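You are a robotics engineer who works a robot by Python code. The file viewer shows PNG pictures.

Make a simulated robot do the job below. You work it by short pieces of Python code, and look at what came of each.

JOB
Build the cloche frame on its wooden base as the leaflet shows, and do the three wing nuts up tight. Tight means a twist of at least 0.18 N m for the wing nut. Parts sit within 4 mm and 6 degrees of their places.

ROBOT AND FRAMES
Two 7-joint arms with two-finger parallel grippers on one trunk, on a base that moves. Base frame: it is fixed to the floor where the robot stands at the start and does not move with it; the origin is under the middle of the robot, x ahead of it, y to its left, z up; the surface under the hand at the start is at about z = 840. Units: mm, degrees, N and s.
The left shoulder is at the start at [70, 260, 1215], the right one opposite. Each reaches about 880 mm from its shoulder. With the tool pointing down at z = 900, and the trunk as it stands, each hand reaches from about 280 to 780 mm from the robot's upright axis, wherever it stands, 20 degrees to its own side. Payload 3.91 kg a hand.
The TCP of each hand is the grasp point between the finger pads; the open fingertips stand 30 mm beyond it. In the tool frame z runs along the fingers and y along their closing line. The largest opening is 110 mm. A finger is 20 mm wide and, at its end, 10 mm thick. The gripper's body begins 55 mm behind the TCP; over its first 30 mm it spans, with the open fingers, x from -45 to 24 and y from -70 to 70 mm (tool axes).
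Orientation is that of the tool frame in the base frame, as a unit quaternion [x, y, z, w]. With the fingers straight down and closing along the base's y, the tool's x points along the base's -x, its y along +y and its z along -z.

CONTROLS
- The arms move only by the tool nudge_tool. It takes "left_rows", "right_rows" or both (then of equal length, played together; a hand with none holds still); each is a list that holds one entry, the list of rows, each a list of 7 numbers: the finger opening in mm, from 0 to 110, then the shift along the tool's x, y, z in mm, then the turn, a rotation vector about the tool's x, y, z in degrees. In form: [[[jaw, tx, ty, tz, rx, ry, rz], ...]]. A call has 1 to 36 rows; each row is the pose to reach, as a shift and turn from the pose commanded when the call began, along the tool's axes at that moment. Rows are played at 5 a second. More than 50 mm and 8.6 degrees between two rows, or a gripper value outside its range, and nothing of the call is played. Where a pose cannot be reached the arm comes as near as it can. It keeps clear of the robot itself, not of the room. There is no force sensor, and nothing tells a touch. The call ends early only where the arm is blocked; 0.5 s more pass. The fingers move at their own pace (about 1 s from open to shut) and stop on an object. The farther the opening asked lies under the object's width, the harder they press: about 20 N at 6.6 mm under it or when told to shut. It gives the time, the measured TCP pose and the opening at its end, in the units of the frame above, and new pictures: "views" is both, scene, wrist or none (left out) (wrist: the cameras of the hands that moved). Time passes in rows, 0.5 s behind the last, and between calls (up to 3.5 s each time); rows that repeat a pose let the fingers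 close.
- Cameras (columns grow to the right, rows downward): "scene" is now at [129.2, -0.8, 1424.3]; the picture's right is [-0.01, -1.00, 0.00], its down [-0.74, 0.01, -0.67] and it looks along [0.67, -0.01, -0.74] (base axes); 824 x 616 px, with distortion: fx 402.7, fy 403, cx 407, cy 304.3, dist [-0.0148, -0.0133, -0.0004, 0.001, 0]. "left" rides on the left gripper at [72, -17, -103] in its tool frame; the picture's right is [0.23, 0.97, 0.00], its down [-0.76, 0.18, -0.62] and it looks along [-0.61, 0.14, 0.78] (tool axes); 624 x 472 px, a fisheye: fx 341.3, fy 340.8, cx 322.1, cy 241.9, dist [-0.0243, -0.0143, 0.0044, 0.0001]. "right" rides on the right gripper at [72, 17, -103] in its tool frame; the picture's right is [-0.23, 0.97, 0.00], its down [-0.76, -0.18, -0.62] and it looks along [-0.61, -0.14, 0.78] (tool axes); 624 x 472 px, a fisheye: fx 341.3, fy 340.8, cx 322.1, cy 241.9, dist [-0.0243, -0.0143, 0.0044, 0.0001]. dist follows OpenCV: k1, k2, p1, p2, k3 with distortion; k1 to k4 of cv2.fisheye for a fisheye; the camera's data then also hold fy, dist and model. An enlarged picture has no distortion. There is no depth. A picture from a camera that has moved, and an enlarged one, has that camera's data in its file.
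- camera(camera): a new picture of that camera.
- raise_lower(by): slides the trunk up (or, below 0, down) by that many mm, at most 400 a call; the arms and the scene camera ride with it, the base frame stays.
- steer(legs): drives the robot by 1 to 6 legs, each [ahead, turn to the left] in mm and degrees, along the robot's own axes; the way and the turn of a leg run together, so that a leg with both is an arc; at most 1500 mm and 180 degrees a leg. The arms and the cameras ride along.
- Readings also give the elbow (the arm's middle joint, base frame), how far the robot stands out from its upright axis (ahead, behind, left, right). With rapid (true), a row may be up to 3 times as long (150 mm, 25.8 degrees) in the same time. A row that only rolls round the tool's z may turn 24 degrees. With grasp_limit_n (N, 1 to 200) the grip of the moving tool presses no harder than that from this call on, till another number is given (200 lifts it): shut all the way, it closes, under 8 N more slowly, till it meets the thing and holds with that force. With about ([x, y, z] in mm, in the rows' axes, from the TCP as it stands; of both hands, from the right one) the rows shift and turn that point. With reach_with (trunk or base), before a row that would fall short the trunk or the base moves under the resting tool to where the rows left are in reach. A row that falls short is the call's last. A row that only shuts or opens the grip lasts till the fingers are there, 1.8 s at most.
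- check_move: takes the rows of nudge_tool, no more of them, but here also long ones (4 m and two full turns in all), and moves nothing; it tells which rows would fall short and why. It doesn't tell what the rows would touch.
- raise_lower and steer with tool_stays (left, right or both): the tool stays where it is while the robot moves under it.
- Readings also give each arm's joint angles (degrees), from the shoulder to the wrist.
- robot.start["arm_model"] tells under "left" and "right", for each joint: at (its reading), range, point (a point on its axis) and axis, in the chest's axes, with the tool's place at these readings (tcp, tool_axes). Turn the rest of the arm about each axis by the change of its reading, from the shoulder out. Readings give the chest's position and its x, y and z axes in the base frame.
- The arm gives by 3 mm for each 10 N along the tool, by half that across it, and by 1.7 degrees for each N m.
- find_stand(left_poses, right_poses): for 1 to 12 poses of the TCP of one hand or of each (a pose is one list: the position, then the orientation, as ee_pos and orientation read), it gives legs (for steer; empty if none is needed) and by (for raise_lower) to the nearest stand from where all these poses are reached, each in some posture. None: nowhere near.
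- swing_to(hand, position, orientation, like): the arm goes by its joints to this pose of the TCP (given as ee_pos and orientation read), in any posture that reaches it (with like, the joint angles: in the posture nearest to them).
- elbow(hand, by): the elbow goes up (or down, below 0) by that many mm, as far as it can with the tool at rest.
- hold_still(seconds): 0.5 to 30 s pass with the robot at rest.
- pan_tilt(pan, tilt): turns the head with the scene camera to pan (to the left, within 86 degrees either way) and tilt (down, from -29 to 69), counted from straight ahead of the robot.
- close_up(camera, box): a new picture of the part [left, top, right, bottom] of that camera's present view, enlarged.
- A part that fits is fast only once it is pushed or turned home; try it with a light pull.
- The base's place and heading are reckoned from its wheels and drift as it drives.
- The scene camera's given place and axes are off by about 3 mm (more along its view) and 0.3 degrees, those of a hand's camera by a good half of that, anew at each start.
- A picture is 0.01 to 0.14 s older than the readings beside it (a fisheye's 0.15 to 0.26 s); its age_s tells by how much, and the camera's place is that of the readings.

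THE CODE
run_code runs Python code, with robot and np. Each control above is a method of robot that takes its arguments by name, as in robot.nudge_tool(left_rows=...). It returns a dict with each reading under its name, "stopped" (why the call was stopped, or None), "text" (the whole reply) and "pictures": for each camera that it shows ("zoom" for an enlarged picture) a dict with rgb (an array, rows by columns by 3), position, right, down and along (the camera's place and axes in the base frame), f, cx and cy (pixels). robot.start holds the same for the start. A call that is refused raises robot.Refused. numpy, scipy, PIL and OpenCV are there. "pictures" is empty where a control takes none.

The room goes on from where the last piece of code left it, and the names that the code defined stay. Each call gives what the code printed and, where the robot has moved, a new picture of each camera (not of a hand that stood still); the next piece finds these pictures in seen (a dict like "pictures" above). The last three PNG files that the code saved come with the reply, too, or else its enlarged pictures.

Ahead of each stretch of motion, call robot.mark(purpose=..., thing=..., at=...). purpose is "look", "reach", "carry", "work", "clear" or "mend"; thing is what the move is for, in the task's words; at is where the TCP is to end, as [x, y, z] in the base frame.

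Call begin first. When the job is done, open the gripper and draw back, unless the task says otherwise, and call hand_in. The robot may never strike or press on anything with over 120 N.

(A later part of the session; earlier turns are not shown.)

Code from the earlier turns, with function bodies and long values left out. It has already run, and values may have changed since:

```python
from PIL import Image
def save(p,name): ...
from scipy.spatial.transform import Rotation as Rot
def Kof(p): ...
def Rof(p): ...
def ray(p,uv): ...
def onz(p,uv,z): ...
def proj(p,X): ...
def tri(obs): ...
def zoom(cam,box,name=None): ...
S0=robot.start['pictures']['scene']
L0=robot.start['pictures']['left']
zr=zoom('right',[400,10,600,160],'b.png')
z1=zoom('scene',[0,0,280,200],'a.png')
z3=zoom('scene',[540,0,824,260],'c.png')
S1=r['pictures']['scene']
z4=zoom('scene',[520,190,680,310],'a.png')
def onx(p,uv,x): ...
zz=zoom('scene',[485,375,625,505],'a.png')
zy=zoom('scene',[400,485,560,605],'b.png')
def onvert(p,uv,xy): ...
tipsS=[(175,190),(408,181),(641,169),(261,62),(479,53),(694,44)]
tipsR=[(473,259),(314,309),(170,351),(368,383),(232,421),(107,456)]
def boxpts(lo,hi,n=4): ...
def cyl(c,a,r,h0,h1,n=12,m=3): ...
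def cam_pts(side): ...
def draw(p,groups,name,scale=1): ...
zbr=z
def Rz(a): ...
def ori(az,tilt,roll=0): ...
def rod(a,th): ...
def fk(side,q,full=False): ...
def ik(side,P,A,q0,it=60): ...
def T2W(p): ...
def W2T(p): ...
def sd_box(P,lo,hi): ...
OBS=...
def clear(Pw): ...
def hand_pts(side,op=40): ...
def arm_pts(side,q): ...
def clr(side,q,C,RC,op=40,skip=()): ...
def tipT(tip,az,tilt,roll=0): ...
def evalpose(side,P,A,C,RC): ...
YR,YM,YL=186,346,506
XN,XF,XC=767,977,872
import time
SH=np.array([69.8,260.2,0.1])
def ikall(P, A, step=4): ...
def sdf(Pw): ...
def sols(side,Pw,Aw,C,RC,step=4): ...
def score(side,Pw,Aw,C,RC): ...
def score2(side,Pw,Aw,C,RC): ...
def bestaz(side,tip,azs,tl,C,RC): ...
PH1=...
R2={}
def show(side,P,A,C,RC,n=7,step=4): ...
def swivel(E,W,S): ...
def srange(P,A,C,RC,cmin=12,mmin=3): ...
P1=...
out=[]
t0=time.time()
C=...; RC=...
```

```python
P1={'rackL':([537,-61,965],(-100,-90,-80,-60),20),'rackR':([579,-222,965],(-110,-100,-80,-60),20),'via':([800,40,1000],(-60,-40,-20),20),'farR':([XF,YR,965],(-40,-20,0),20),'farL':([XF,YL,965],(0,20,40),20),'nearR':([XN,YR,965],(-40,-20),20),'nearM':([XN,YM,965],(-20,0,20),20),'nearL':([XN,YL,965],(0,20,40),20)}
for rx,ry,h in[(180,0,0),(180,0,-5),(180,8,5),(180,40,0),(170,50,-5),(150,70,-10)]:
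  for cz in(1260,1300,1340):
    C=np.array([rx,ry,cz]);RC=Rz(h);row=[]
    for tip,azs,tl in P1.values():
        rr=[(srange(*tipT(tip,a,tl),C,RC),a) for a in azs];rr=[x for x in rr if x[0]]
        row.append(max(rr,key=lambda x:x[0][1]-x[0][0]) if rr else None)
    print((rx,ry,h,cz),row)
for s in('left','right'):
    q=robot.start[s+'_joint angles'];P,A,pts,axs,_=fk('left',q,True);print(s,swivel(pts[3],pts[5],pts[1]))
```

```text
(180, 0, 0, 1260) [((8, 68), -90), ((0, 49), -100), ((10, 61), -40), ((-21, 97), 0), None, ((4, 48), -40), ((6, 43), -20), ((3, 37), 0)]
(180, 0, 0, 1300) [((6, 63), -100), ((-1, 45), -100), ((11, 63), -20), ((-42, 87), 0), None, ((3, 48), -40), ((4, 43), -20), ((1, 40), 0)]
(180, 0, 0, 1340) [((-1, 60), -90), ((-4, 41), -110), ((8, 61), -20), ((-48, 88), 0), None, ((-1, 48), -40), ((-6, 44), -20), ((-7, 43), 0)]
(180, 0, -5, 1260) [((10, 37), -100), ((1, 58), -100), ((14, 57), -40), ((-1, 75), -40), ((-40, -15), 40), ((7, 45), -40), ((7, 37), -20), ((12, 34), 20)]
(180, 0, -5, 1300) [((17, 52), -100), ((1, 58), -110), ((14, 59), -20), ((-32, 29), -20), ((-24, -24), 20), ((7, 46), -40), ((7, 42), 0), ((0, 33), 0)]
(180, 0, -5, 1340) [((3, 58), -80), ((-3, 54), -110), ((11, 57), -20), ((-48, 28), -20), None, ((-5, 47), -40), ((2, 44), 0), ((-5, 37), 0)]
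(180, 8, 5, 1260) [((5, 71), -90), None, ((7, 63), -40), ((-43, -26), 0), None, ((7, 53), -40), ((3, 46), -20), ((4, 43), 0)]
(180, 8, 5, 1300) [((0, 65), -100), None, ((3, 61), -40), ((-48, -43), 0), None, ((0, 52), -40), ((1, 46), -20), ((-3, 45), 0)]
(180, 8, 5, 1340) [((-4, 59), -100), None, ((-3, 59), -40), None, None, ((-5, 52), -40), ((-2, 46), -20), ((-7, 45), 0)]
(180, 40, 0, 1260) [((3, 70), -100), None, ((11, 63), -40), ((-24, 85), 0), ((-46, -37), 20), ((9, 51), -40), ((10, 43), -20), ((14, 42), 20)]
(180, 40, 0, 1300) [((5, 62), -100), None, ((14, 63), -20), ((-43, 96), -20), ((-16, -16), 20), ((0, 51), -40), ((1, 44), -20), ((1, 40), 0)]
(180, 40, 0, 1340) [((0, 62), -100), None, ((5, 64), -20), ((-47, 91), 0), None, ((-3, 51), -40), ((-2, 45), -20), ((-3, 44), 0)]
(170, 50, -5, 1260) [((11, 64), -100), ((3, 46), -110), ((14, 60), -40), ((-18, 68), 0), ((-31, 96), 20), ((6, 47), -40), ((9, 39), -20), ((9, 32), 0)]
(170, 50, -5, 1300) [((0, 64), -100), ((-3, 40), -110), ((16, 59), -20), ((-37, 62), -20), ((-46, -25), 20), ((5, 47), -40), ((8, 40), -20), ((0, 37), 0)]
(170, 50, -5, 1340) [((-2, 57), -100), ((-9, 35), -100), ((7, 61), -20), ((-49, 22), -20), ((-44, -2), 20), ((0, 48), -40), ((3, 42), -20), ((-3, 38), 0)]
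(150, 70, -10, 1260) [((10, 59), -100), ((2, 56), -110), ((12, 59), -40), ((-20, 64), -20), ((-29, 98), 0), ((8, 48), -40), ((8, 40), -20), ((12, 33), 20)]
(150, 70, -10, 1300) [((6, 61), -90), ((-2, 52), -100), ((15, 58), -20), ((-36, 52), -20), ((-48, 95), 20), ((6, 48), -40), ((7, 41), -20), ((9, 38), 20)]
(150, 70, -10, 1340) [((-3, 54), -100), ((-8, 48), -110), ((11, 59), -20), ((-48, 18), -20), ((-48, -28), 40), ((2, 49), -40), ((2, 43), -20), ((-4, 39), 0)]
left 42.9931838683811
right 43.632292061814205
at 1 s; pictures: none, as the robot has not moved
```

```python
def quatA(q): return Rot.from_quat(q).as_matrix()
ST=dict(robot.start); LOG=[]; CMD={}
def upd(r):
    global ST
    for k,v in r.items():
        if k not in('pictures','text'): ST[k]=v
    return r
def meas(side): return np.array(ST[side+'_ee_pos'],float),quatA(ST[side+'_orientation'])
def chest(): return np.array(ST['chest position'],float),np.array(ST['chest axes'],float).T
def sync(side): CMD[side]=meas(side)
for s in('left','right'): sync(s)
JAW={'left':110.,'right':110.}
def mkpath(P0,A0,j0,wps,v=35,w=6.5,blend=30,acc=3,n=None):
    # wps: (P,A,jaw[,speed factor]); rounded corners, eased ends; returns list of (jaw,P,A)
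    Ps=[P0]+[np.array(x[0],float) for x in wps];As=[A0]+[x[1] for x in wps];Js=[j0]+[x[2] for x in wps];F=[x[3] if len(x)>3 else 1 for x in wps]
    rv=[Rot.from_matrix(As[i].T@As[i+1]).as_rotvec() for i in range(len(wps))]
    L=np.array([max(np.linalg.norm(Ps[i+1]-Ps[i])/v,np.degrees(np.linalg.norm(rv[i]))/w,0.05)/F[i] for i in range(len(wps))]);cum=np.r_[0,np.cumsum(L)]
    def at(s):
        s=min(max(s,0),cum[-1]);i=min(np.searchsorted(cum,s,'right')-1,len(L)-1);t=(s-cum[i])/L[i]
        return Js[i]+(Js[i+1]-Js[i])*t,Ps[i]+(Ps[i+1]-Ps[i])*t,Rot.from_matrix(As[i])*Rot.from_rotvec(rv[i]*t)
    def sm(s):
        h=min(blend/v,s,cum[-1]-s)
        if h<1e-6: j,p,a=at(s);return j,p,a.as_matrix()
        o=[at(x) for x in np.linspace(s-h,s+h,9)]
        return np.mean([x[0] for x in o]),np.mean([x[1] for x in o],0),Rot.concatenate([x[2] for x in o]).mean().as_matrix()
    N=n or max(2,int(np.ceil(cum[-1]+min(acc-1,cum[-1]*2+0.5))));k=np.arange(N)+0.5
    sp=np.minimum(1,np.minimum(k+0.3,N-k+0.1)/acc*1.15);s=np.cumsum(sp)/sp.sum()*cum[-1]
    return [sm(x) for x in s]
def torows(side,path):
    P0,A0=CMD[side];rows=[];prev=np.zeros(3)
    for j,P,A in path:
        rv=np.degrees(Rot.from_matrix(A0.T@A).as_rotvec());n=np.linalg.norm(rv)
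        if n>1:
            c=[rv*(1+360*k/n) for k in(-1,0,1)];rv=min(c,key=lambda x:np.linalg.norm(x-prev))
        prev=rv;rows.append([round(float(x),3) for x in [min(110,max(0,j)),*(A0.T@(P-P0)),*rv]])
    return rows
def simq(side,path,q=None,C=None,RC=None):
    if C is None: C,RC=chest()
    q=np.array(ST[side+'_joint angles']) if q is None else q;out=[]
    for j,P,A in path:
        q,e=ik(side,RC.T@(P-C),RC.T@A,q);out.append((q,e,clr(side,q,C,RC,j)))
    return out
def swv(side,q):
    P,A,pts,axs,_=fk('left',q,True);return float(swivel(pts[3],pts[5],pts[1]))
def report(side='left'):
    P,A=meas(side);Pc,Ac=CMD[side];q=ST[side+'_joint angles'];C,RC=chest()
    print('t',ST['t'],side,'tipT',W2T(P+30*A[:,2]),'err',W2T(P-Pc),np.degrees(Rot.from_matrix(A@Ac.T).as_rotvec()).round(2).tolist(),'open',ST[side+'_opening'],'q',q,'sw %.0f'%swv(side,q),'clr',clr(side,q,C,RC,ST[side+'_opening']),'cz',C[2],'stopped',ST['stopped'])
def play(paths,views='none',**kw):
    a={s+'_rows':[torows(s,p)] for s,p in paths.items()}
    if views!='none':a['views']=views
    r=upd(robot.nudge_tool(**a,**kw))
    for s,p in paths.items():
        if r['stopped']: sync(s)
        else: CMD[s]=(p[-1][1].copy(),p[-1][2].copy())
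        JAW[s]=p[-1][0];LOG.append((s,CMD[s],dict(ST),p));report(s)
    if r['stopped']:print(r['text'])
    return r
def dry(side,path,every=4):
    o=simq(side,path)
    for i in sorted(set(list(range(0,len(o),every))+[len(o)-1])): print('  ',i,o[i][0].round(),'e%.1f'%o[i][1],'sw%.0f'%swv(side,o[i][0]),o[i][2])
    print('  min',min((x[2] for x in o),key=lambda x:x[0]),'|',robot.check_move(**{side+'_rows':[torows(side,path)]})['text'])
robot.mark(purpose='reach',thing='first post',at=[540,-30,1090])
r=upd(robot.raise_lower(by=85));print(r['text'])
for s in('left','right'): sync(s)
L1=robot.camera(camera='left')['pictures']['left'];R1=robot.camera(camera='right')['pictures']['right']
for s,p in(('left',L1),('right',R1)):
    P,A=meas(s);print(s,A.T@(p['position']-P),(A.T@Rof(p)).round(4).tolist())
```

```text
t: 2.9
left_ee_pos: [595.4, 207.1, 1214.8]
left_orientation: [0.0, 1.0, 0.0, -0.001]
left_opening: 110.2
left_joint angles: [120.4, 17.7, -114.1, 76.5, -83.8, 31.3, 144.3]
left_elbow: [393.8, 348.3, 1475.3]
right_ee_pos: [566.2, -318.7, 1254.4]
right_orientation: [0.0, 1.0, 0.0, -0.001]
right_opening: 110.1
right_joint angles: [130.9, 28.9, -124.4, 82.8, -83.5, 36.2, 135.1]
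right_elbow: [339.7, -421.4, 1511.1]
trunk travel left (down, up): [-810.0, 130.0]
robot x, y, heading: [2.1, -2.5, -0.2]
stands out: [648.0, 284.0, 429.0, 505.0]
chest position: [1.4, 0.4, 1301.1]
chest axes: [[1.0, 0.0, -0.0007], [0.0, 1.0, 0.0001], [0.0007, -0.0001, 1.0]]
head pan, tilt: [-0.1, 21.9]
left [  74.5  -17.1 -103. ] [[0.2276, -0.7615, -0.6069], [0.9738, 0.1781, 0.1417], [0.0002, -0.6233, 0.782]]
right [  73.9   16.  -104.1] [[-0.2281, -0.7619, -0.6062], [0.9736, -0.1777, -0.143], [0.0013, -0.6228, 0.7824]]
at 3 s; pictures: scene, right, left
```

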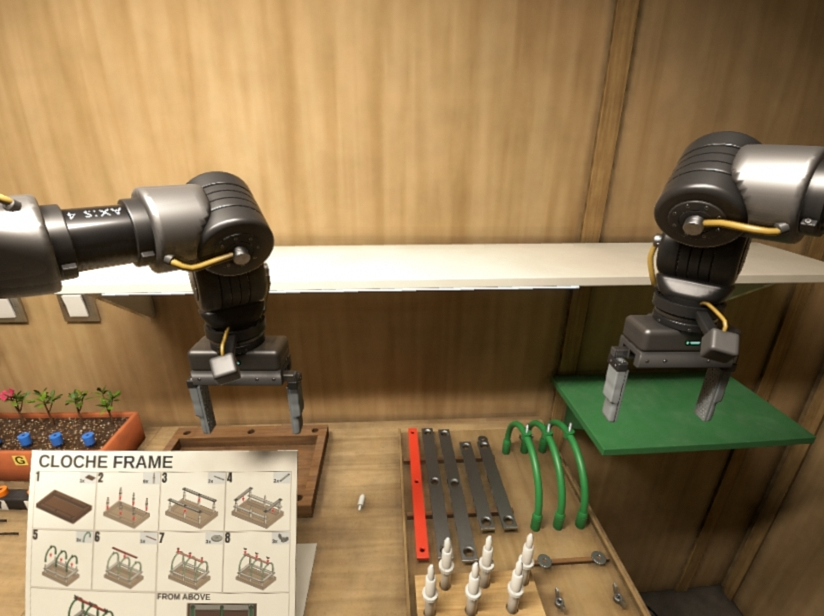

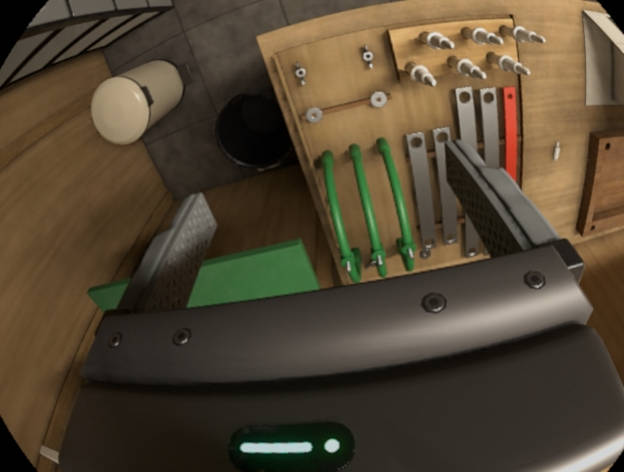

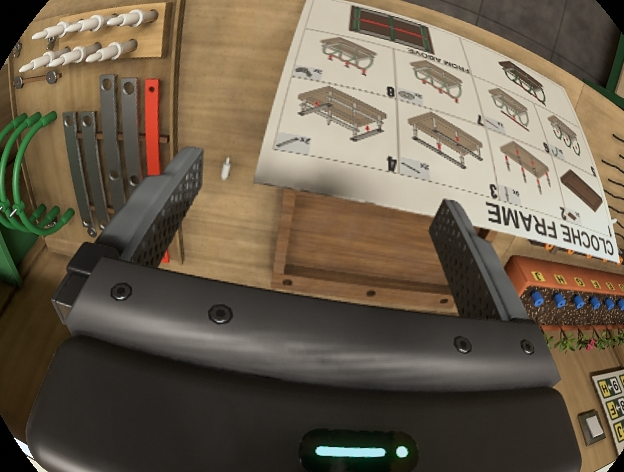

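```python
S2=seen['scene']
za=zoom('right',[330,215,450,285],'a.png')
zb=zoom('scene',[150,400,340,520],'b.png')
zc=zoom('scene',[40,250,200,370],'c.png')
zd=zoom('scene',[520,230,680,350],'d.png')
ze=zoom('left',[260,180,470,320],'e.png')
def montage(names,out,cols=2):
    ims=[np.array(Image.open(n).convert('RGB')) for n in names];h=max(i.shape[0] for i in ims);w=max(i.shape[1] for i in ims)
    rows=(len(ims)+cols-1)//cols;M=np.zeros((rows*h,cols*w,3),np.uint8)
    for k,i in enumerate(ims):M[k//cols*h:k//cols*h+i.shape[0],k%cols*w:k%cols*w+i.shape[1]]=i
    save(M,out)
print(za['rgb'].shape,zb['rgb'].shape)
```

```text
(624, 624, 3) (613, 824, 3)
at 3 s; pictures: c.png, d.png, e.png
```

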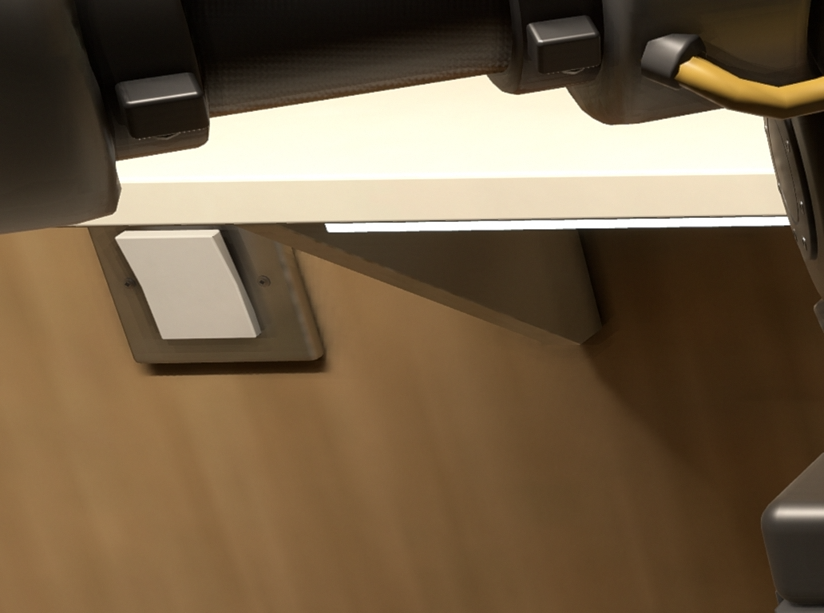

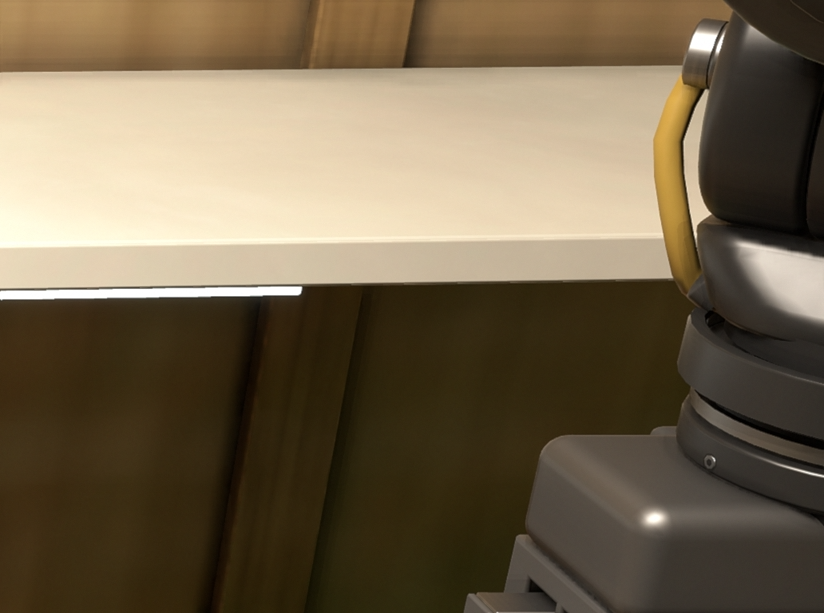

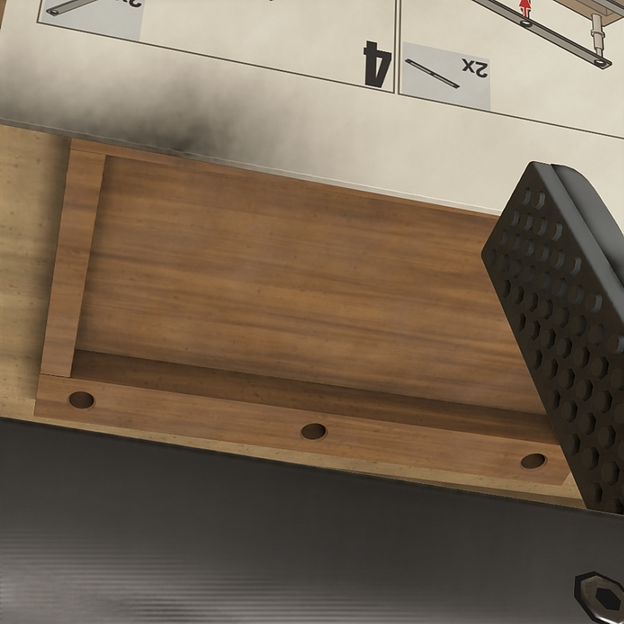

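View /workdir/runs/start0/a.png

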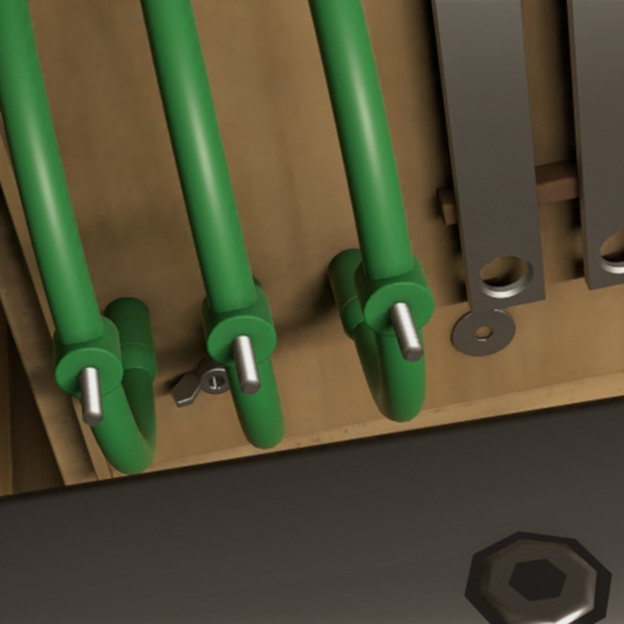

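View /workdir/runs/start0/b.png

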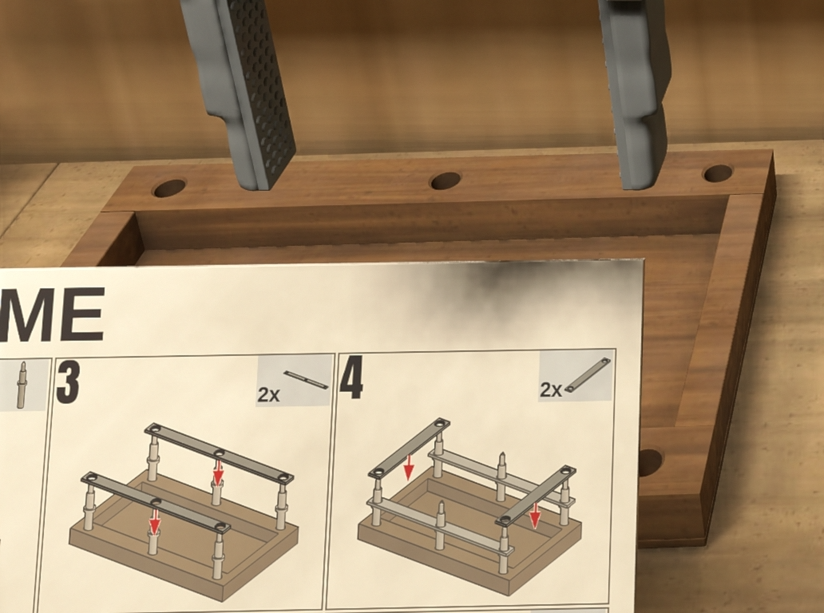

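```python
def triT(obs):
    X,r=tri(obs);return W2T(X),r
for n,a,b in[('farR',(718,173),(81,400)),('farM',(445,180),(313,431)),('farL',(169,187),(532,461))]:
    print(n,triT([(zb,a),(ze,b)]),W2T(onz(zb,a,873)),W2T(onz(ze,b,873)))
print('lamp R end',triT([(z4,(340,266)),(z3,(304,20)),(zd,(301,294))]))
print('lamp L end',triT([(z1,(79,53)),(zc,(328,231))]))
print('bracket bottom',triT([(z1,(333,218)),(zbr,(618,373)),(zc,(601,330))]))
def edge2(p1,uv1,p2,uv2):
    # edge along table y: intersect in T x-z
    o=[];
    for p,uv in((p1,uv1),(p2,uv2)): o.append((W2T(p['position'])[[0,2]],W2T(ray(p,uv))[[0,2]]))
    t=np.linalg.solve(np.c_[o[0][1],-o[1][1]],o[1][0]-o[0][0]);return o[0][0]+t[0]*o[0][1]
print('shelf front top',edge2(z4,(340,201),zd,(300,243)),'bottom',edge2(z4,(400,249),zd,(400,284)),'back',edge2(z4,(400,85),zd,(360,68)))
for s,a,b in[(1,(303,64),(412,354)),(2,(408,62),(251,387)),(3,(513,58),(94,418))]: print('stud',triT([(zz,a),(za,b)]))
print('washer3',triT([(zz,(84,168)),(za,(484,332))]),W2T(onz(za,(484,332),846)),'nut3',W2T(onz(za,(214,381),852)))
print('leaflet top',triT([(S0,(281,190)),(L0,(229,260)),(zb,(644,259)),(L1,(254,182))]),triT([(S1,(13,404)),(S2,(32,450)),(L1,(619,262))]))
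```

```text
farR (array([983.6, 185.7, 870.1]), array([2.4, 2.4])) [976.8 185.7 873. ] [983.5 184.4 873. ]
farM (array([998.1, 352.6, 858.3]), array([2.3, 2.3])) [978.4 346.7 873. ] [984.5 344.8 873. ]
farL (array([1022.9,  533.5,  837.9]), array([0.8, 0.8])) [980.  507.7 873. ] [986.3 505.6 873. ]
lamp R end (array([ 808. , -348.5, 1306.2]), array([0.8, 0.9, 0.5]))
lamp L end (array([ 802.3,  482.7, 1310. ]), array([0.4, 0.4]))
bracket bottom (array([1035.7,  544.4, 1172.4]), array([0.3, 0.6, 0.4]))
shelf front top [ 792.4 1330.7] bottom [ 797.4 1313.5] back [1040.8 1331.1]
stud (array([ 808.1, -289.1, 1008.9]), array([0.7, 0.7]))
stud (array([ 807.7, -334.5, 1009.1]), array([0.4, 0.4]))
stud (array([ 806.2, -379.7, 1010.5]), array([0.6, 0.6]))
washer3 (array([ 961.5, -242.2,  842. ]), array([0.8, 0.8])) [ 956.7 -243.3  846. ] nut3 [ 947.8 -352.8  852. ]
leaflet top (array([ 646.8,  140.4, 1106.9]), array([4.2, 1.6, 3.4, 3.1])) (array([ 664.3,  570.4, 1099.3]), array([1.6, 1.3, 0.6]))
at 3 s; pictures: none, as the robot has not moved
```

```python
OBS['shelf']=([793,-900,1313],[1060,800,1332]);OBS['lamp']=([802,-350,1304],[850,485,1316]);OBS['wall']=([1040,-2000,0],[1200,2000,2500])
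LA=np.array([505,840.]);LB=np.array([648,1111.])
def d_leaf(P):
    sh=np.clip((P[:,1]-140)/430,0,1)*12;Q=np.c_[P[:,0]-sh,P[:,2]];s=np.clip(((Q-LA)@(LB-LA))/((LB-LA)@(LB-LA)),0,1)
    e=np.linalg.norm(Q-LA-np.outer(s,LB-LA),axis=1);dy=np.maximum(0,np.maximum(140-P[:,1],P[:,1]-575));return np.hypot(e,dy)-3
def d_brk(P):
    n=np.array([-142,-236.]);n/=np.linalg.norm(n);e=np.maximum((P[:,[0,2]]-[1036,1165])@n,0);dy=np.maximum(0,np.maximum(540-P[:,1],P[:,1]-570))
    return np.hypot(np.hypot(e,dy),np.maximum(0,P[:,2]-1320))
def clear(Pw):
    P=W2T(Pw);o={k:sd_box(P,*v).min() for k,v in OBS.items()};o['leaf']=d_leaf(P).min();o['brk']=d_brk(P).min();return {k:float(v) for k,v in o.items()}
def sdf(Pw):
    P=W2T(Pw);return np.min([sd_box(P,*v) for v in OBS.values()]+[d_leaf(P),d_brk(P)],0)
P,A=tipT([545,-75,1045],-90,20);Pl=Rz(5)@(P-[175,-8,0]);Al=Rz(5)@A
pl=mkpath(*CMD['left'],110,[(CMD['left'][0]+[-120,-70,-10],ori(-35,8),80),(Pl,Al,45)],v=30,w=6,blend=60)
pr=mkpath(*CMD['right'],110,[([330,-500,1090],ori(0,10),110)],n=len(pl))
print(len(pl),Pl);dry('left',pl);dry('right',pr)
```

```text
17 [ 373.7    1.6 1073.2]
   0 [ 121.   18. -113.   79.  -83.   31.  145.] e0.0 sw42 (79.1, 'fing', 'leaf')
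   4 [ 122.   24. -105.  104.  -78.   24.  148.] e0.0 sw33 (107.7, 'fing', 'leaf')
   8 [ 119.   23. -100.  121.  -70.   15.  146.] e0.0 sw30 (143.9, 'fing', 'leaf')
   12 [ 110.   17. -100.  128.  -63.    2.  136.] e0.0 sw28 (189.8, 'fing', 'leaf')
   16 [ 103.   11. -101.  129.  -59.   -7.  125.] e0.0 sw26 (223.0, 'body', 'leaf')
  min (79.1, 'fing', 'leaf') | every row is in reach
   0 [ 131.   30. -124.   85.  -83.   35.  136.] e0.0 sw42 (199.9, 'body', 'shelf')
   4 [ 133.   45. -123.  105.  -80.   25.  144.] e0.0 sw32 (265.0, 'body', 'shelf')
   8 [ 135.   60. -125.  121.  -81.   16.  147.] e0.0 sw24 (338.7, 'body', 'shelf')
   12 [ 142.   75. -132.  131.  -84.    8.  142.] e0.0 sw17 (350.9, 'body', 'table')
   16 [ 152.   82. -147.  134.  -84.    1.  138.] e21.4 sw17 (322.5, 'body', 'table')
  min (199.9, 'body', 'shelf') | right hand would fall short: row 15, 16, 17 (row 15: joint 3, 5 at its end (1 is at the shoulder); short by 13.0 mm and 0.0 degrees; another posture of the arm reaches the last pose; with reach_with the robot looks for a place from which the rows are in reach)
at 3 s; pictures: scene
```

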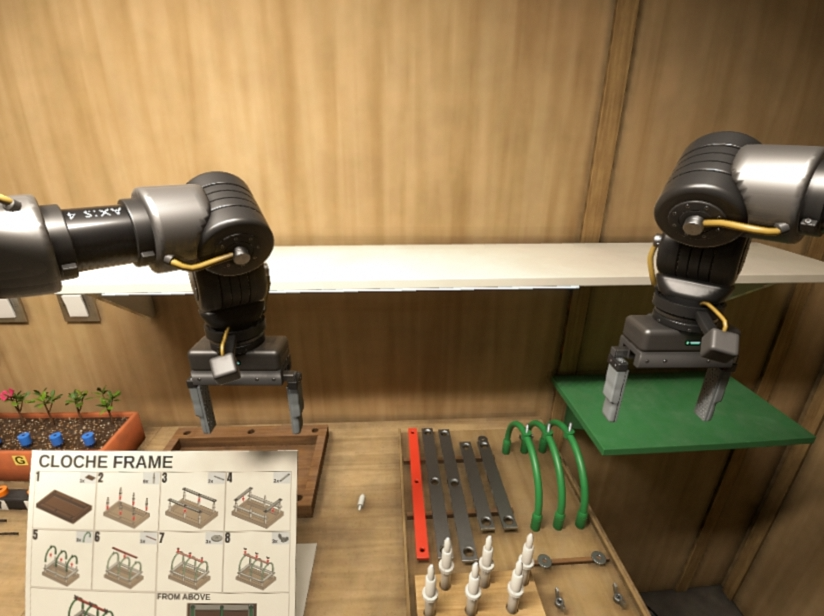

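```python
pr=mkpath(*CMD['right'],110,[([400,-570,1120],ori(-25,0),110)],n=len(pl))
dry('right',pr,8)
t=robot.check_move(left_rows=[torows('left',pl)],right_rows=[torows('right',pr)])['text'];print(t)
if 'every row' in t:
    robot.mark(purpose='reach',thing='first post',at=Pl.round().tolist())
    r=play({'left':pl,'right':pr}); print(r['text'])
```

```text
0 [ 131.   30. -124.   84.  -83.   35.  136.] e0.0 sw43 (197.8, 'body', 'shelf')
   8 [ 134.   54. -129.  102.  -84.   23.  144.] e0.0 sw30 (280.1, 'body', 'shelf')
   16 [ 146.   72. -147.  103.  -84.   14.  139.] e3.0 sw26 (359.1, 'body', 'table')
  min (197.8, 'body', 'shelf') | right hand would fall short: row 16, 17 (row 16: joint 3, 5 at its end (1 is at the shoulder); short by 8.0 mm and 1.0 degrees; another posture of the arm reaches the last pose; with reach_with the robot looks for a place from which the rows are in reach)
right hand would fall short: row 16, 17 (row 16: joint 3, 5 at its end (1 is at the shoulder); short by 7.0 mm and 1.0 degrees; another posture of the arm reaches the last pose; with reach_with the robot looks for a place from which the rows are in reach)
at 3 s; pictures: scene
```

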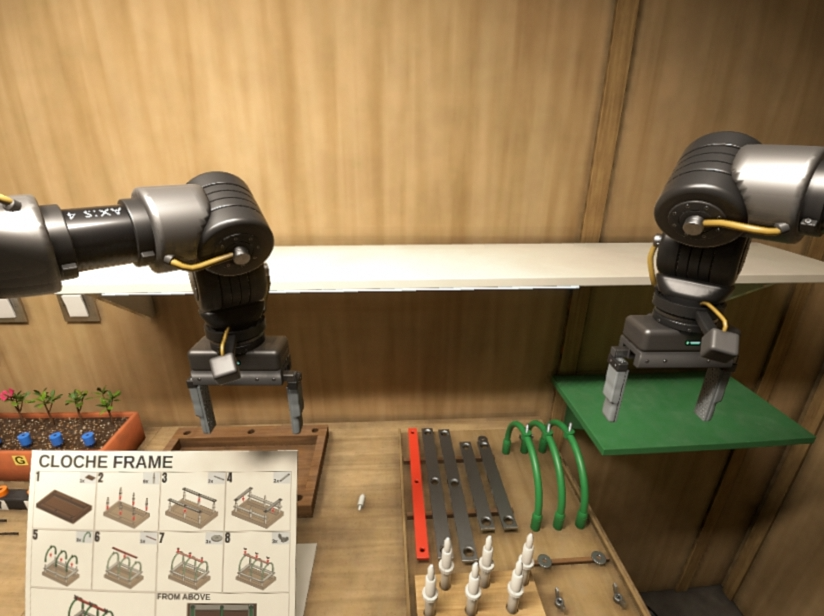

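```python
pr=mkpath(*CMD['right'],110,[([400,-490,1050],ori(0,0),110)],n=len(pl))
dry('right',pr,8)
t=robot.check_move(left_rows=[torows('left',pl)],right_rows=[torows('right',pr)])['text'];print(t)
if 'every row' in t:
    robot.mark(purpose='reach',thing='first post',at=Pl.round().tolist())
    r=play({'left':pl,'right':pr}); print(r['text'])
```

```text
0 [ 131.   30. -124.   84.  -83.   35.  136.] e0.0 sw43 (198.2, 'body', 'shelf')
   8 [ 128.   52. -127.  109.  -78.   20.  141.] e0.0 sw31 (281.5, 'w6', 'shelf')
   16 [ 126.   70. -134.  116.  -76.    6.  132.] e0.0 sw28 (270.7, 'body', 'table')
  min (198.2, 'body', 'shelf') | every row is in reach
every row is in reach
t 7.4 left tipT [ 371.9  -24.9 1044. ] err [-2.5  1.2 -1. ] [0.25, -0.07, 0.22] open 45.1 q [108.9, 9.6, -108.5, 129.3, -50.6, -6.5, 125.5] sw 34 clr (224.1, 'body', 'leaf') cz 1300.2 stopped None
t 7.4 right tipT [ 376.2 -506.8 1022.8] err [-0.2  1.5  2.8] [0.0, 0.0, 0.0] open 110.1 q [128.8, 69.1, -138.2, 116.8, -74.2, 6.5, 133.0] sw 30 clr (272.9, 'body', 'table') cz 1300.2 stopped None
t: 7.4
left_ee_pos: [371.2, 2.7, 1072.2]
left_orientation: [0.647, 0.743, -0.112, 0.13]
left_opening: 45.1
left_joint angles: [108.9, 9.6, -108.5, 129.3, -50.6, -6.5, 125.5]
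left_elbow: [431.1, 294.8, 1410.1]
right_ee_pos: [399.7, -488.5, 1052.8]
right_orientation: [0.0, 1.0, 0.0, 0.0]
right_opening: 110.1
right_joint angles: [128.8, 69.1, -138.2, 116.8, -74.2, 6.5, 133.0]
right_elbow: [202.9, -608.0, 1381.2]
left joints allow a turn about the tool's z of: [290.0, -40.0]
right joints allow a turn about the tool's z of: [40.0, -300.0]
trunk travel left (down, up): [-810.0, 130.0]
robot x, y, heading: [2.1, -2.5, -0.2]
stands out: [506.0, 284.0, 373.0, 686.0]
chest position: [0.2, 0.2, 1300.2]
chest axes: [[1.0, 0.0, 0.0], [0.0, 1.0, 0.0001], [0.0, -0.0001, 1.0]]
head pan, tilt: [-0.1, 21.9]
at 7 s; pictures: scene, right, left
```

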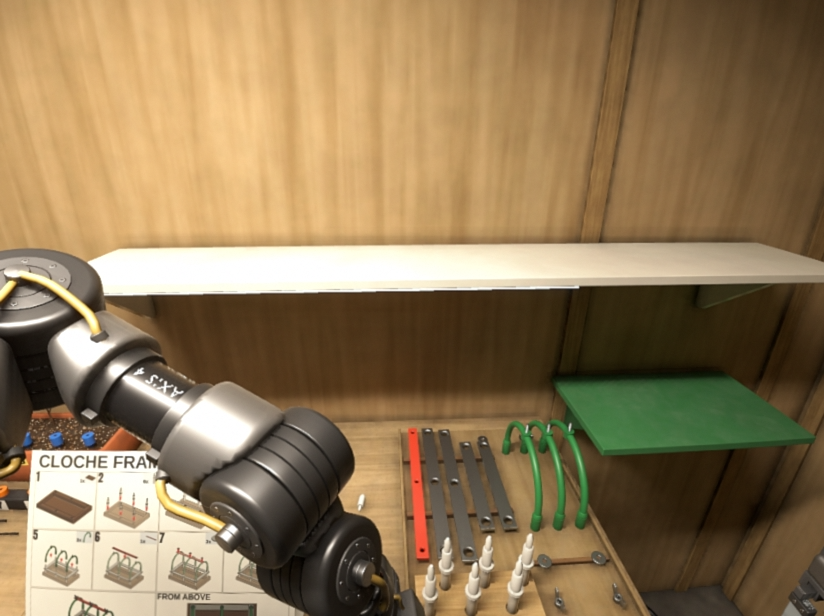

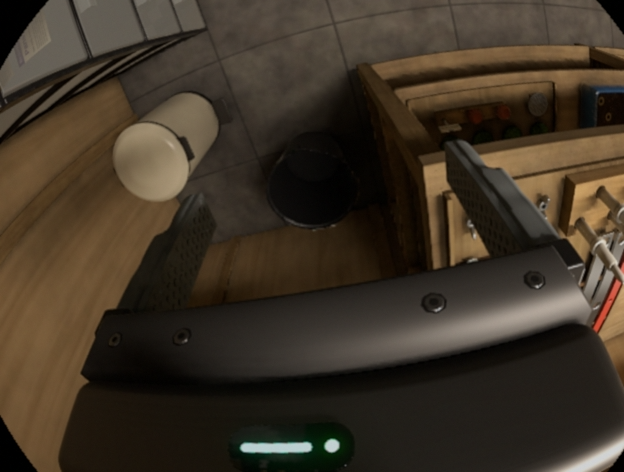

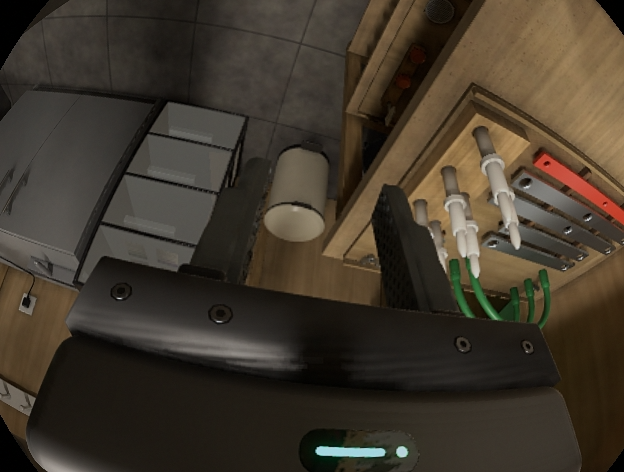

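```python
def camtool(side='left'):
    p=robot.camera(camera=side)['pictures'][side];Pc,Ac=CMD[side];P,A=meas(side)
    print('cam in cmd',Ac.T@(p['position']-Pc),'in meas',A.T@(p['position']-P),'rot',np.degrees(Rot.from_matrix(Rof(p)@(Ac@RCAM).T).as_rotvec()).round(2).tolist());return p
RCAM=Rot.from_matrix(np.array([[0.2276,-0.7615,-0.6069],[0.9738,0.1781,0.1417],[0.0002,-0.6233,0.782]])).as_matrix()
L2=camtool()
def odo():
    x,y,h=ST['robot x, y, heading'];return np.array([x,y,0.]),Rz(h)
def drive(legs,**kw):
    o0,R0_=odo();r=upd(robot.steer(legs=legs,**kw));o1,R1_=odo()
    for s in CMD:
        P,A=CMD[s];CMD[s]=(R1_@R0_.T@(P-o0)+o1,R1_@R0_.T@A);report(s)
    print(r['stopped'],ST['robot x, y, heading'],ST['chest position'],ST['chest axes']);return r
robot.mark(purpose='reach',thing='first post',at=[548,-40,1073])
r=drive([[175,-5]])
r=upd(robot.pan_tilt(pan=15,tilt=52))
L3=camtool()
```

```text
cam in cmd [  72.9  -20.7 -103.2] in meas [  71.7  -17.8 -103.4] rot [0.25, -0.08, 0.28]
t 9.3 left tipT [ 548.7  -72.8 1042.2] err [ 2.8 -4.3 -2.7] [0.37, -0.0, 0.31] open 45.1 q [108.8, 9.7, -108.5, 129.3, -50.6, -6.6, 125.4] sw 34 clr (89.6, 'elb', 'shelf') cz 1300.2 stopped None
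t 9.3 right tipT [ 513.9 -553.  1020.9] err [ 6.4 -3.7  0.9] [-0.1, 0.23, -0.01] open 110.1 q [128.7, 69.1, -138.2, 116.7, -74.1, 6.5, 133.0] sw 30 clr (226.9, 'w5', 'shelf') cz 1300.2 stopped None
None [177.2, -5.6, -5.0] [181.0, -7.6, 1300.2] [[0.9965, -0.0832, -0.0023], [0.0832, 0.9965, 0.0007], [0.0022, -0.0009, 1.0]]
cam in cmd [  69.7  -17.3 -100.8] in meas [  72.3  -16.8 -103. ] rot [0.21, -0.05, 0.27]
at 11 s; pictures: scene, right, left
```

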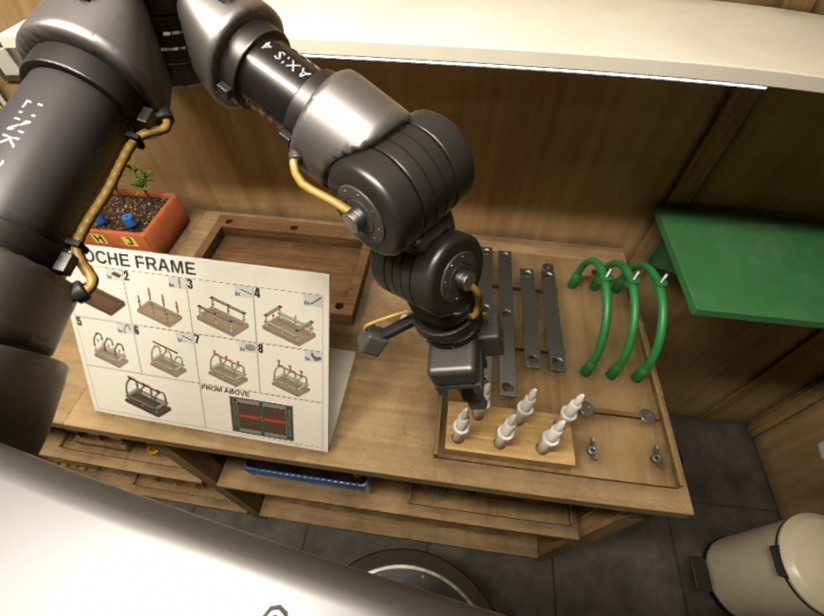

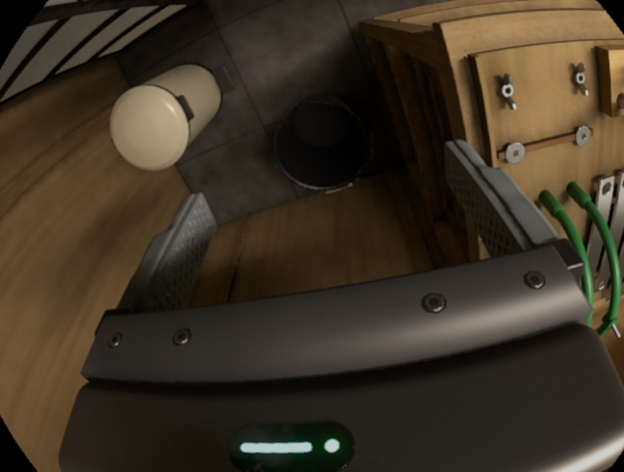

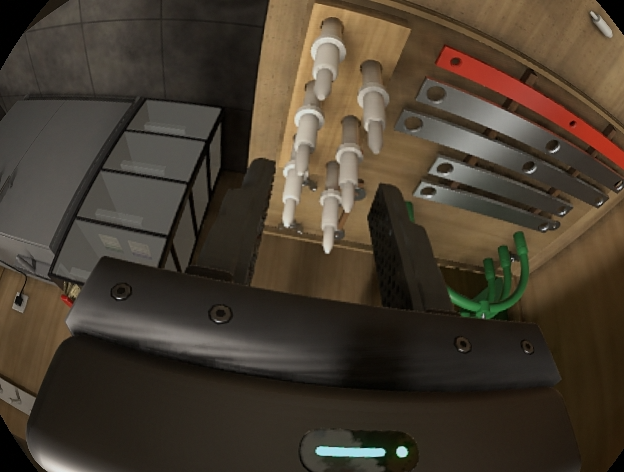

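```python
print(ST['left_ee_pos'],ST['chest position'],ST['chest axes'],ST['robot x, y, heading'])
zl1=zoom('left',[290,5,400,115],'a.png')
zl2=zoom('left',[265,70,405,260],'b.png')
zs1=zoom('scene',[435,365,595,480],'c.png')
print({k:v for k,v in zl1.items() if k!='rgb'}); print(L3['position'])
```

```text
[548.1, -35.5, 1071.7] [178.7, -8.0, 1299.6] [[0.9965, -0.0833, 0.0], [0.0833, 0.9965, 0.0002], [0.0, -0.0002, 1.0]] [177.1, -5.5, -5.0]
{'position': array([ 525.5,   66.3, 1144.1]), 'right': array([ 1. ,  0.3, -0.1]), 'down': array([ 0.2, -0.5,  0.8]), 'along': array([ 0.2, -0.8, -0.5]), 'f': 1293.2, 'cx': 200.9, 'cy': 1131.7, 'age_s': 0.199}
[ 525.5   66.3 1144.1]
at 11 s; pictures: a.png, b.png, c.png
```

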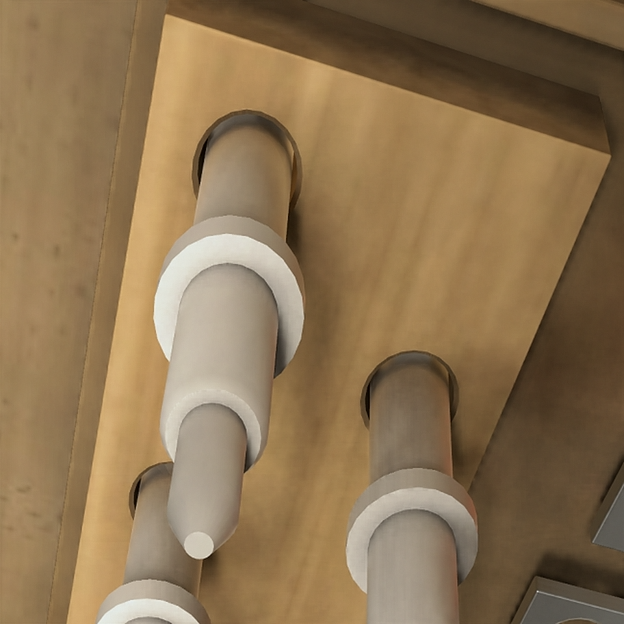

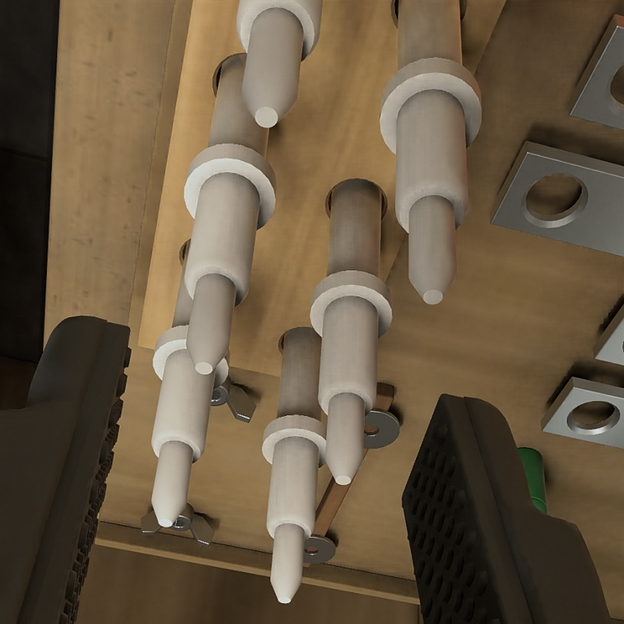

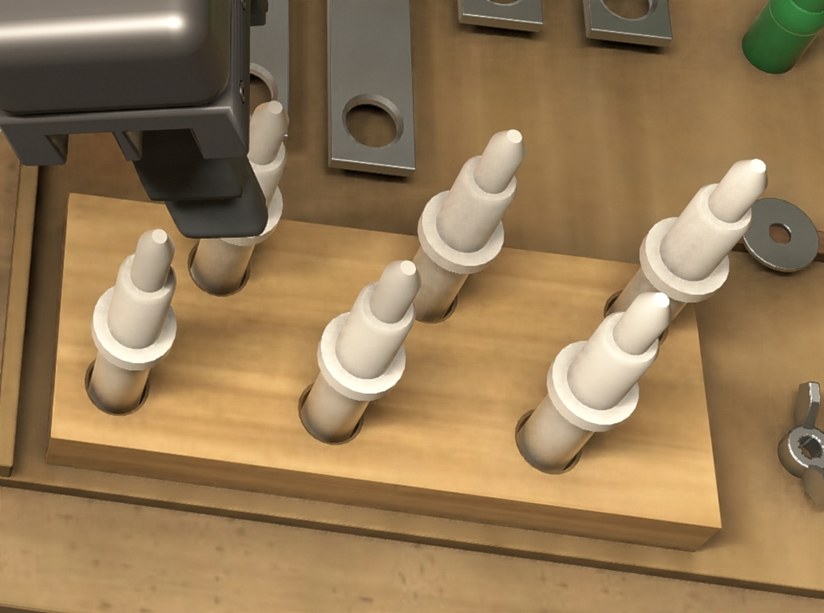

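```python
np.set_printoptions(precision=2,suppress=True,linewidth=170)
tS=[(159,236),(408,268),(662,299),(276,107),(514,136),(759,165)]
tL=[(266,117),(204,368),(166,524),(433,297),(344,481),(284,601)]
TIPS=[]
for a,b,c,d in zip(tS,tL,tipsS,tipsR):
    X,r=triT([(zs1,a),(zl2,b)]);TIPS.append(X);print(X,r,'| hand on z=981.5',W2T(onz(zl2,b,981.5)),'| old',triT([(zy,c),(zr,d)])[0])
print(W2T(onz(zl1,(198,545),981.5)))
def circ(c,r,n=40,ax=(0,0,1)): return cyl(c,ax,r,0,0,n,1)
def post_model(tip,ax=(0,0,1),prof=None,n=24):
    ax=np.array(ax,float);return [circ(tip-ax*h,r,n,ax) for h,r in (prof or PROF)]
PROF=[(0,2),(8,5),(26,5),(26,7),(28,8),(58,8),(58,12),(64,12),(111,9.7)]
t=onz(zl1,(198,545),TIPS[0][2]);draw(zl1,post_model(t),'a.png')
draw(zs1,post_model(onz(zs1,tS[1],TIPS[1][2])),'b.png')
```

```text
[537.71 -62.84 984.58] [2.15 2.15] | hand on z=981.5 [539.63 -66.54 981.5 ] | old [536.89 -61.   981.94]
[ 537.73 -128.15  984.41] [2.18 2.18] | hand on z=981.5 [ 539.79 -133.12  981.5 ] | old [ 537.14 -126.1   981.28]
[ 537.93 -193.53  984.68] [2.23 2.23] | hand on z=981.5 [ 540.1  -200.43  981.5 ] | old [ 536.09 -191.85  982.51]
[579.53 -92.72 985.45] [1.94 1.94] | hand on z=981.5 [582.81 -97.34 981.5 ] | old [578.91 -91.18 981.64]
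[ 579.66 -157.62  985.41] [2.18 2.18] | hand on z=981.5 [ 583.2 -164.3  981.5] | old [ 578.76 -156.68  981.66]
[ 579.67 -223.23  985.21] [2.02 2.02] | hand on z=981.5 [ 583.   -231.42  981.5 ] | old [ 578.75 -222.05  981.51]
[539.56 -66.52 981.5 ]
at 11 s; pictures: a.png, b.png
```

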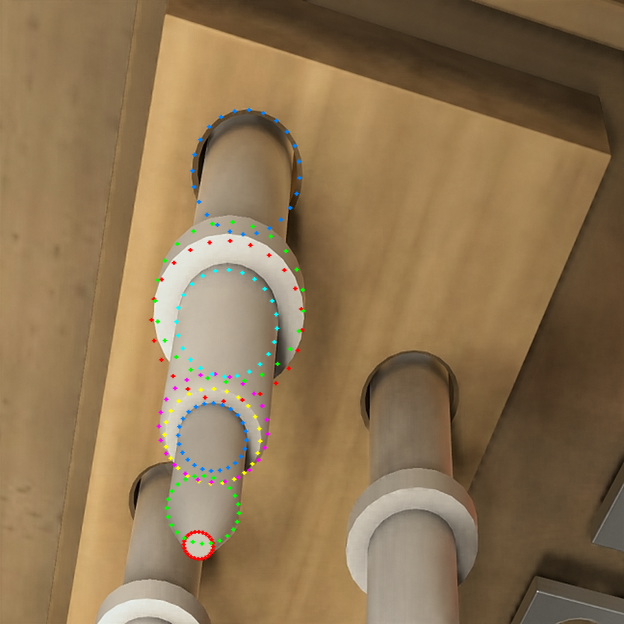

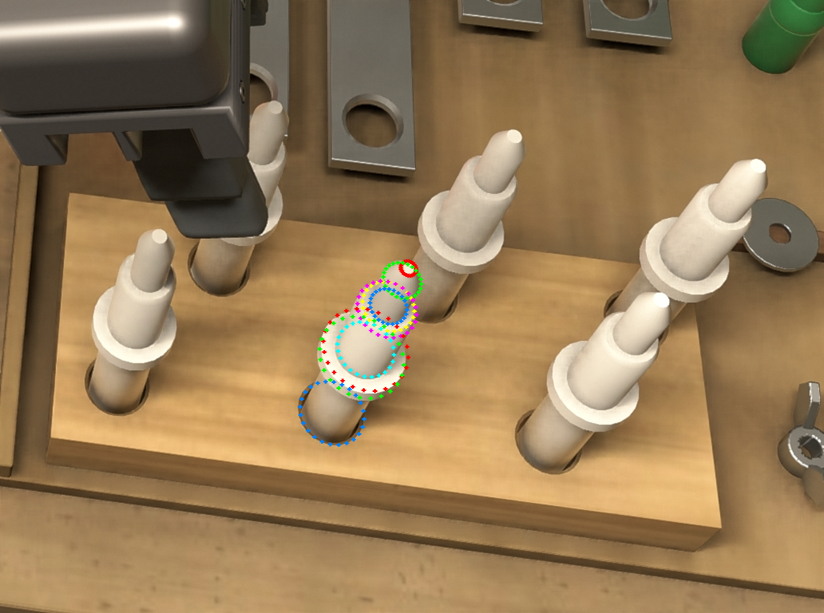

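```python
zf1=zoom('left',[215,145,300,230],'a.png');zf2=zoom('left',[350,170,435,255],'b.png')
def toolcam(p,Pt,At):
    q=dict(p);q['position']=At.T@(np.array(p['position'])-Pt)
    for k in('right','down','along'):q[k]=At.T@np.array(p[k])
    return q
TC0=np.array([72.5,-17.,-103.3])
def astool(p,t=None,R=None):
    q=dict(p);q['position']=TC0 if t is None else t;R=RCAM if R is None else R
    q['right'],q['down'],q['along']=R.T;return q
def fing(op): return [np.array([[x,s*op/2,z] for x in(-10,0,10) for z in(0,10,20,30)]+[[x,s*(op/2+10),30] for x in(-10,10)]) for s in(-1,1)]
draw(astool(zf1),fing(45.1),'a.png');draw(astool(zf2),fing(45.1),'b.png')
draw(astool(ze),fing(110.2),'c.png')
print(tri([(astool(zl2),(443,394)),(astool(ze,TC0-[0,32.55,0]),(532,163))]),tri([(astool(zl2),(402,497)),(astool(ze,TC0-[0,32.55,0]),(482,256))]))
```

```text
(array([ 8.42, 24.56, 28.39]), array([0.1, 0.1])) (array([-10.09,  24.06,  27.41]), array([0.22, 0.22]))
at 11 s; pictures: a.png, b.png, c.png
```

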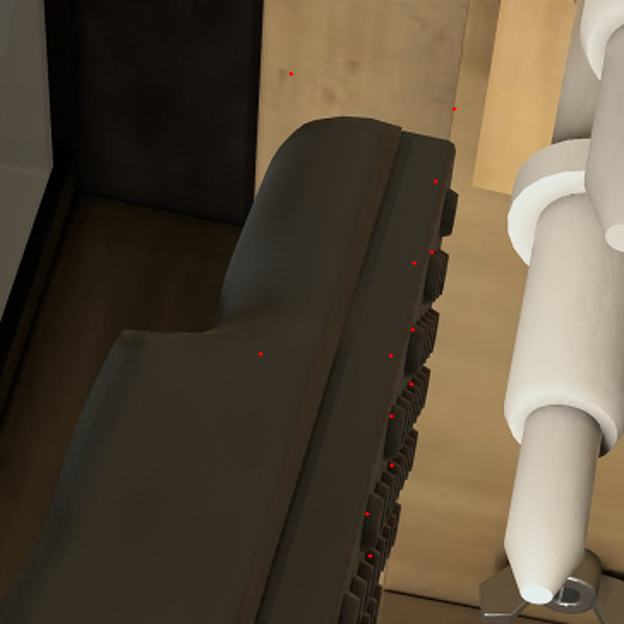

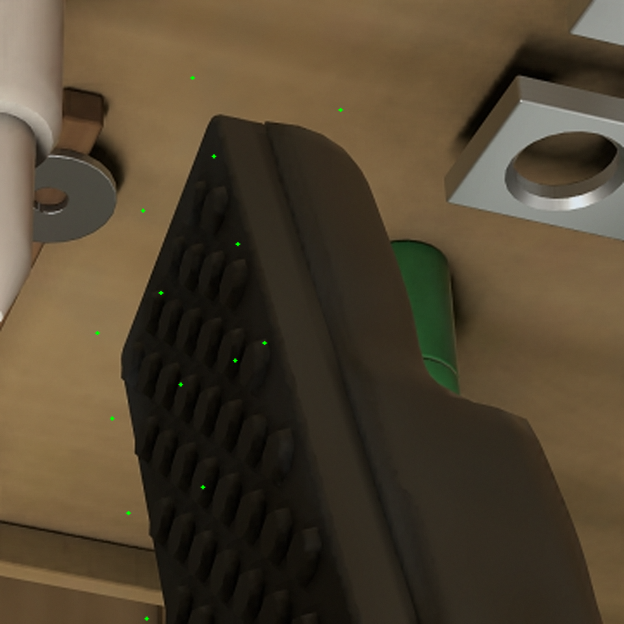

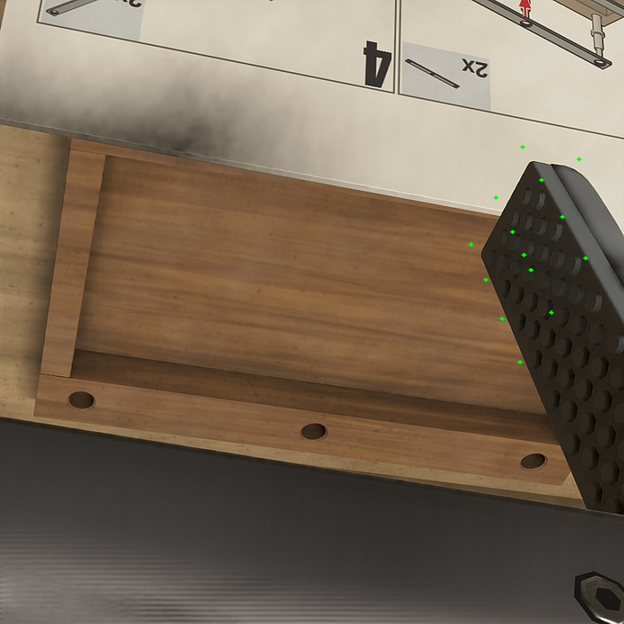

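```python
def campose(side='left'):
    p=robot.camera(camera=side)['pictures'][side];A=Rof(p)@RCAM.T;return np.array(p['position'])-A@TC0,A,p
def resync():
    P,A,p=campose();print('resync by',W2T(P-CMD['left'][0]),np.degrees(Rot.from_matrix(A@CMD['left'][1].T).as_rotvec()));CMD['left']=(P,A)
resync()
CAMLOG=[]
def snap(tag=''):
    P,A,p=campose();Pc,Ac=CMD['left'];Pm,Am=meas('left');CAMLOG.append((tag,P,A,Pc,Ac,Pm,Am,p))
    print('cam-cmd',W2T(P-Pc),np.degrees(Rot.from_matrix(A@Ac.T).as_rotvec()),'cam-meas',W2T(P-Pm),np.degrees(Rot.from_matrix(A@Am.T).as_rotvec()));return p
def go(wps,check=True,jaw=None,kw={},cmin=8,pre=[],post=[],**k):
    path=pre+mkpath(*CMD['left'],JAW['left'] if jaw is None else jaw,wps,**k)
    path=path+[(j,path[-1][1],path[-1][2]) for j in post]
    if check:
        o=simq('left',path);m=min((x[2] for x in o),key=lambda x:x[0]);t=robot.check_move(left_rows=[torows('left',path)])['text']
        print(len(path),'rows; sim end',o[-1][0].round(),'sw%.0f'%swv('left',o[-1][0]),'min',m,t)
        if 'every row' not in t or m[0]<cmin: dry('left',path,2);raise RuntimeError('not played')
    return play({'left':path},**kw)
def postpose(xy,ztip,az,tilt=20):
    # fingertip centre 54 under the post's tip, ahead of its axis
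    d=13*np.tan(np.radians(tilt));return tipT([xy[0]+d*np.cos(np.radians(az)),xy[1]+d*np.sin(np.radians(az)),ztip-54],az,tilt)
RACK=[(538.8,-63.3),(580.8,-93.3),(538.8,-128.3),(580.8,-158.3),(538.8,-193.4),(580.8,-223.4)]
P,A=postpose(RACK[0],985,-90)
robot.mark(purpose='reach',thing='first post',at=P.round().tolist())
r=go([(P+[0,0,62],A,40),(P,A,36)],v=28,blend=15);p=snap('g1')
g1=zoom('left',[255,120,395,290],'a.png');gs1=zoom('scene',[415,350,555,460],'b.png')
```

```text
resync by [ 0.25 -3.18 -1.73] [ 0.21 -0.05  0.27]
7 rows; sim end [  94.    8. -117.  124.  -47.  -21.  115.] sw31 min (74.1, 'elb', 'shelf') every row is in reach
t 12.7 left tipT [541.96 -67.32 930.43] err [ 3.22  0.78 -0.59] [-0.12, 0.02, -0.24] open 36.3 q [93.4, 8.6, -116.3, 124.0, -47.8, -20.4, 114.4] sw 30 clr (77.5, 'elb', 'shelf') cz 1298.7 stopped None
cam-cmd [ 2.82 -0.06  0.76] [-0.16 -0.07 -0.28] cam-meas [-0.4  -0.84  1.35] [-0.04 -0.09 -0.05]
at 13 s; pictures: scene, left, a.png, b.png
```

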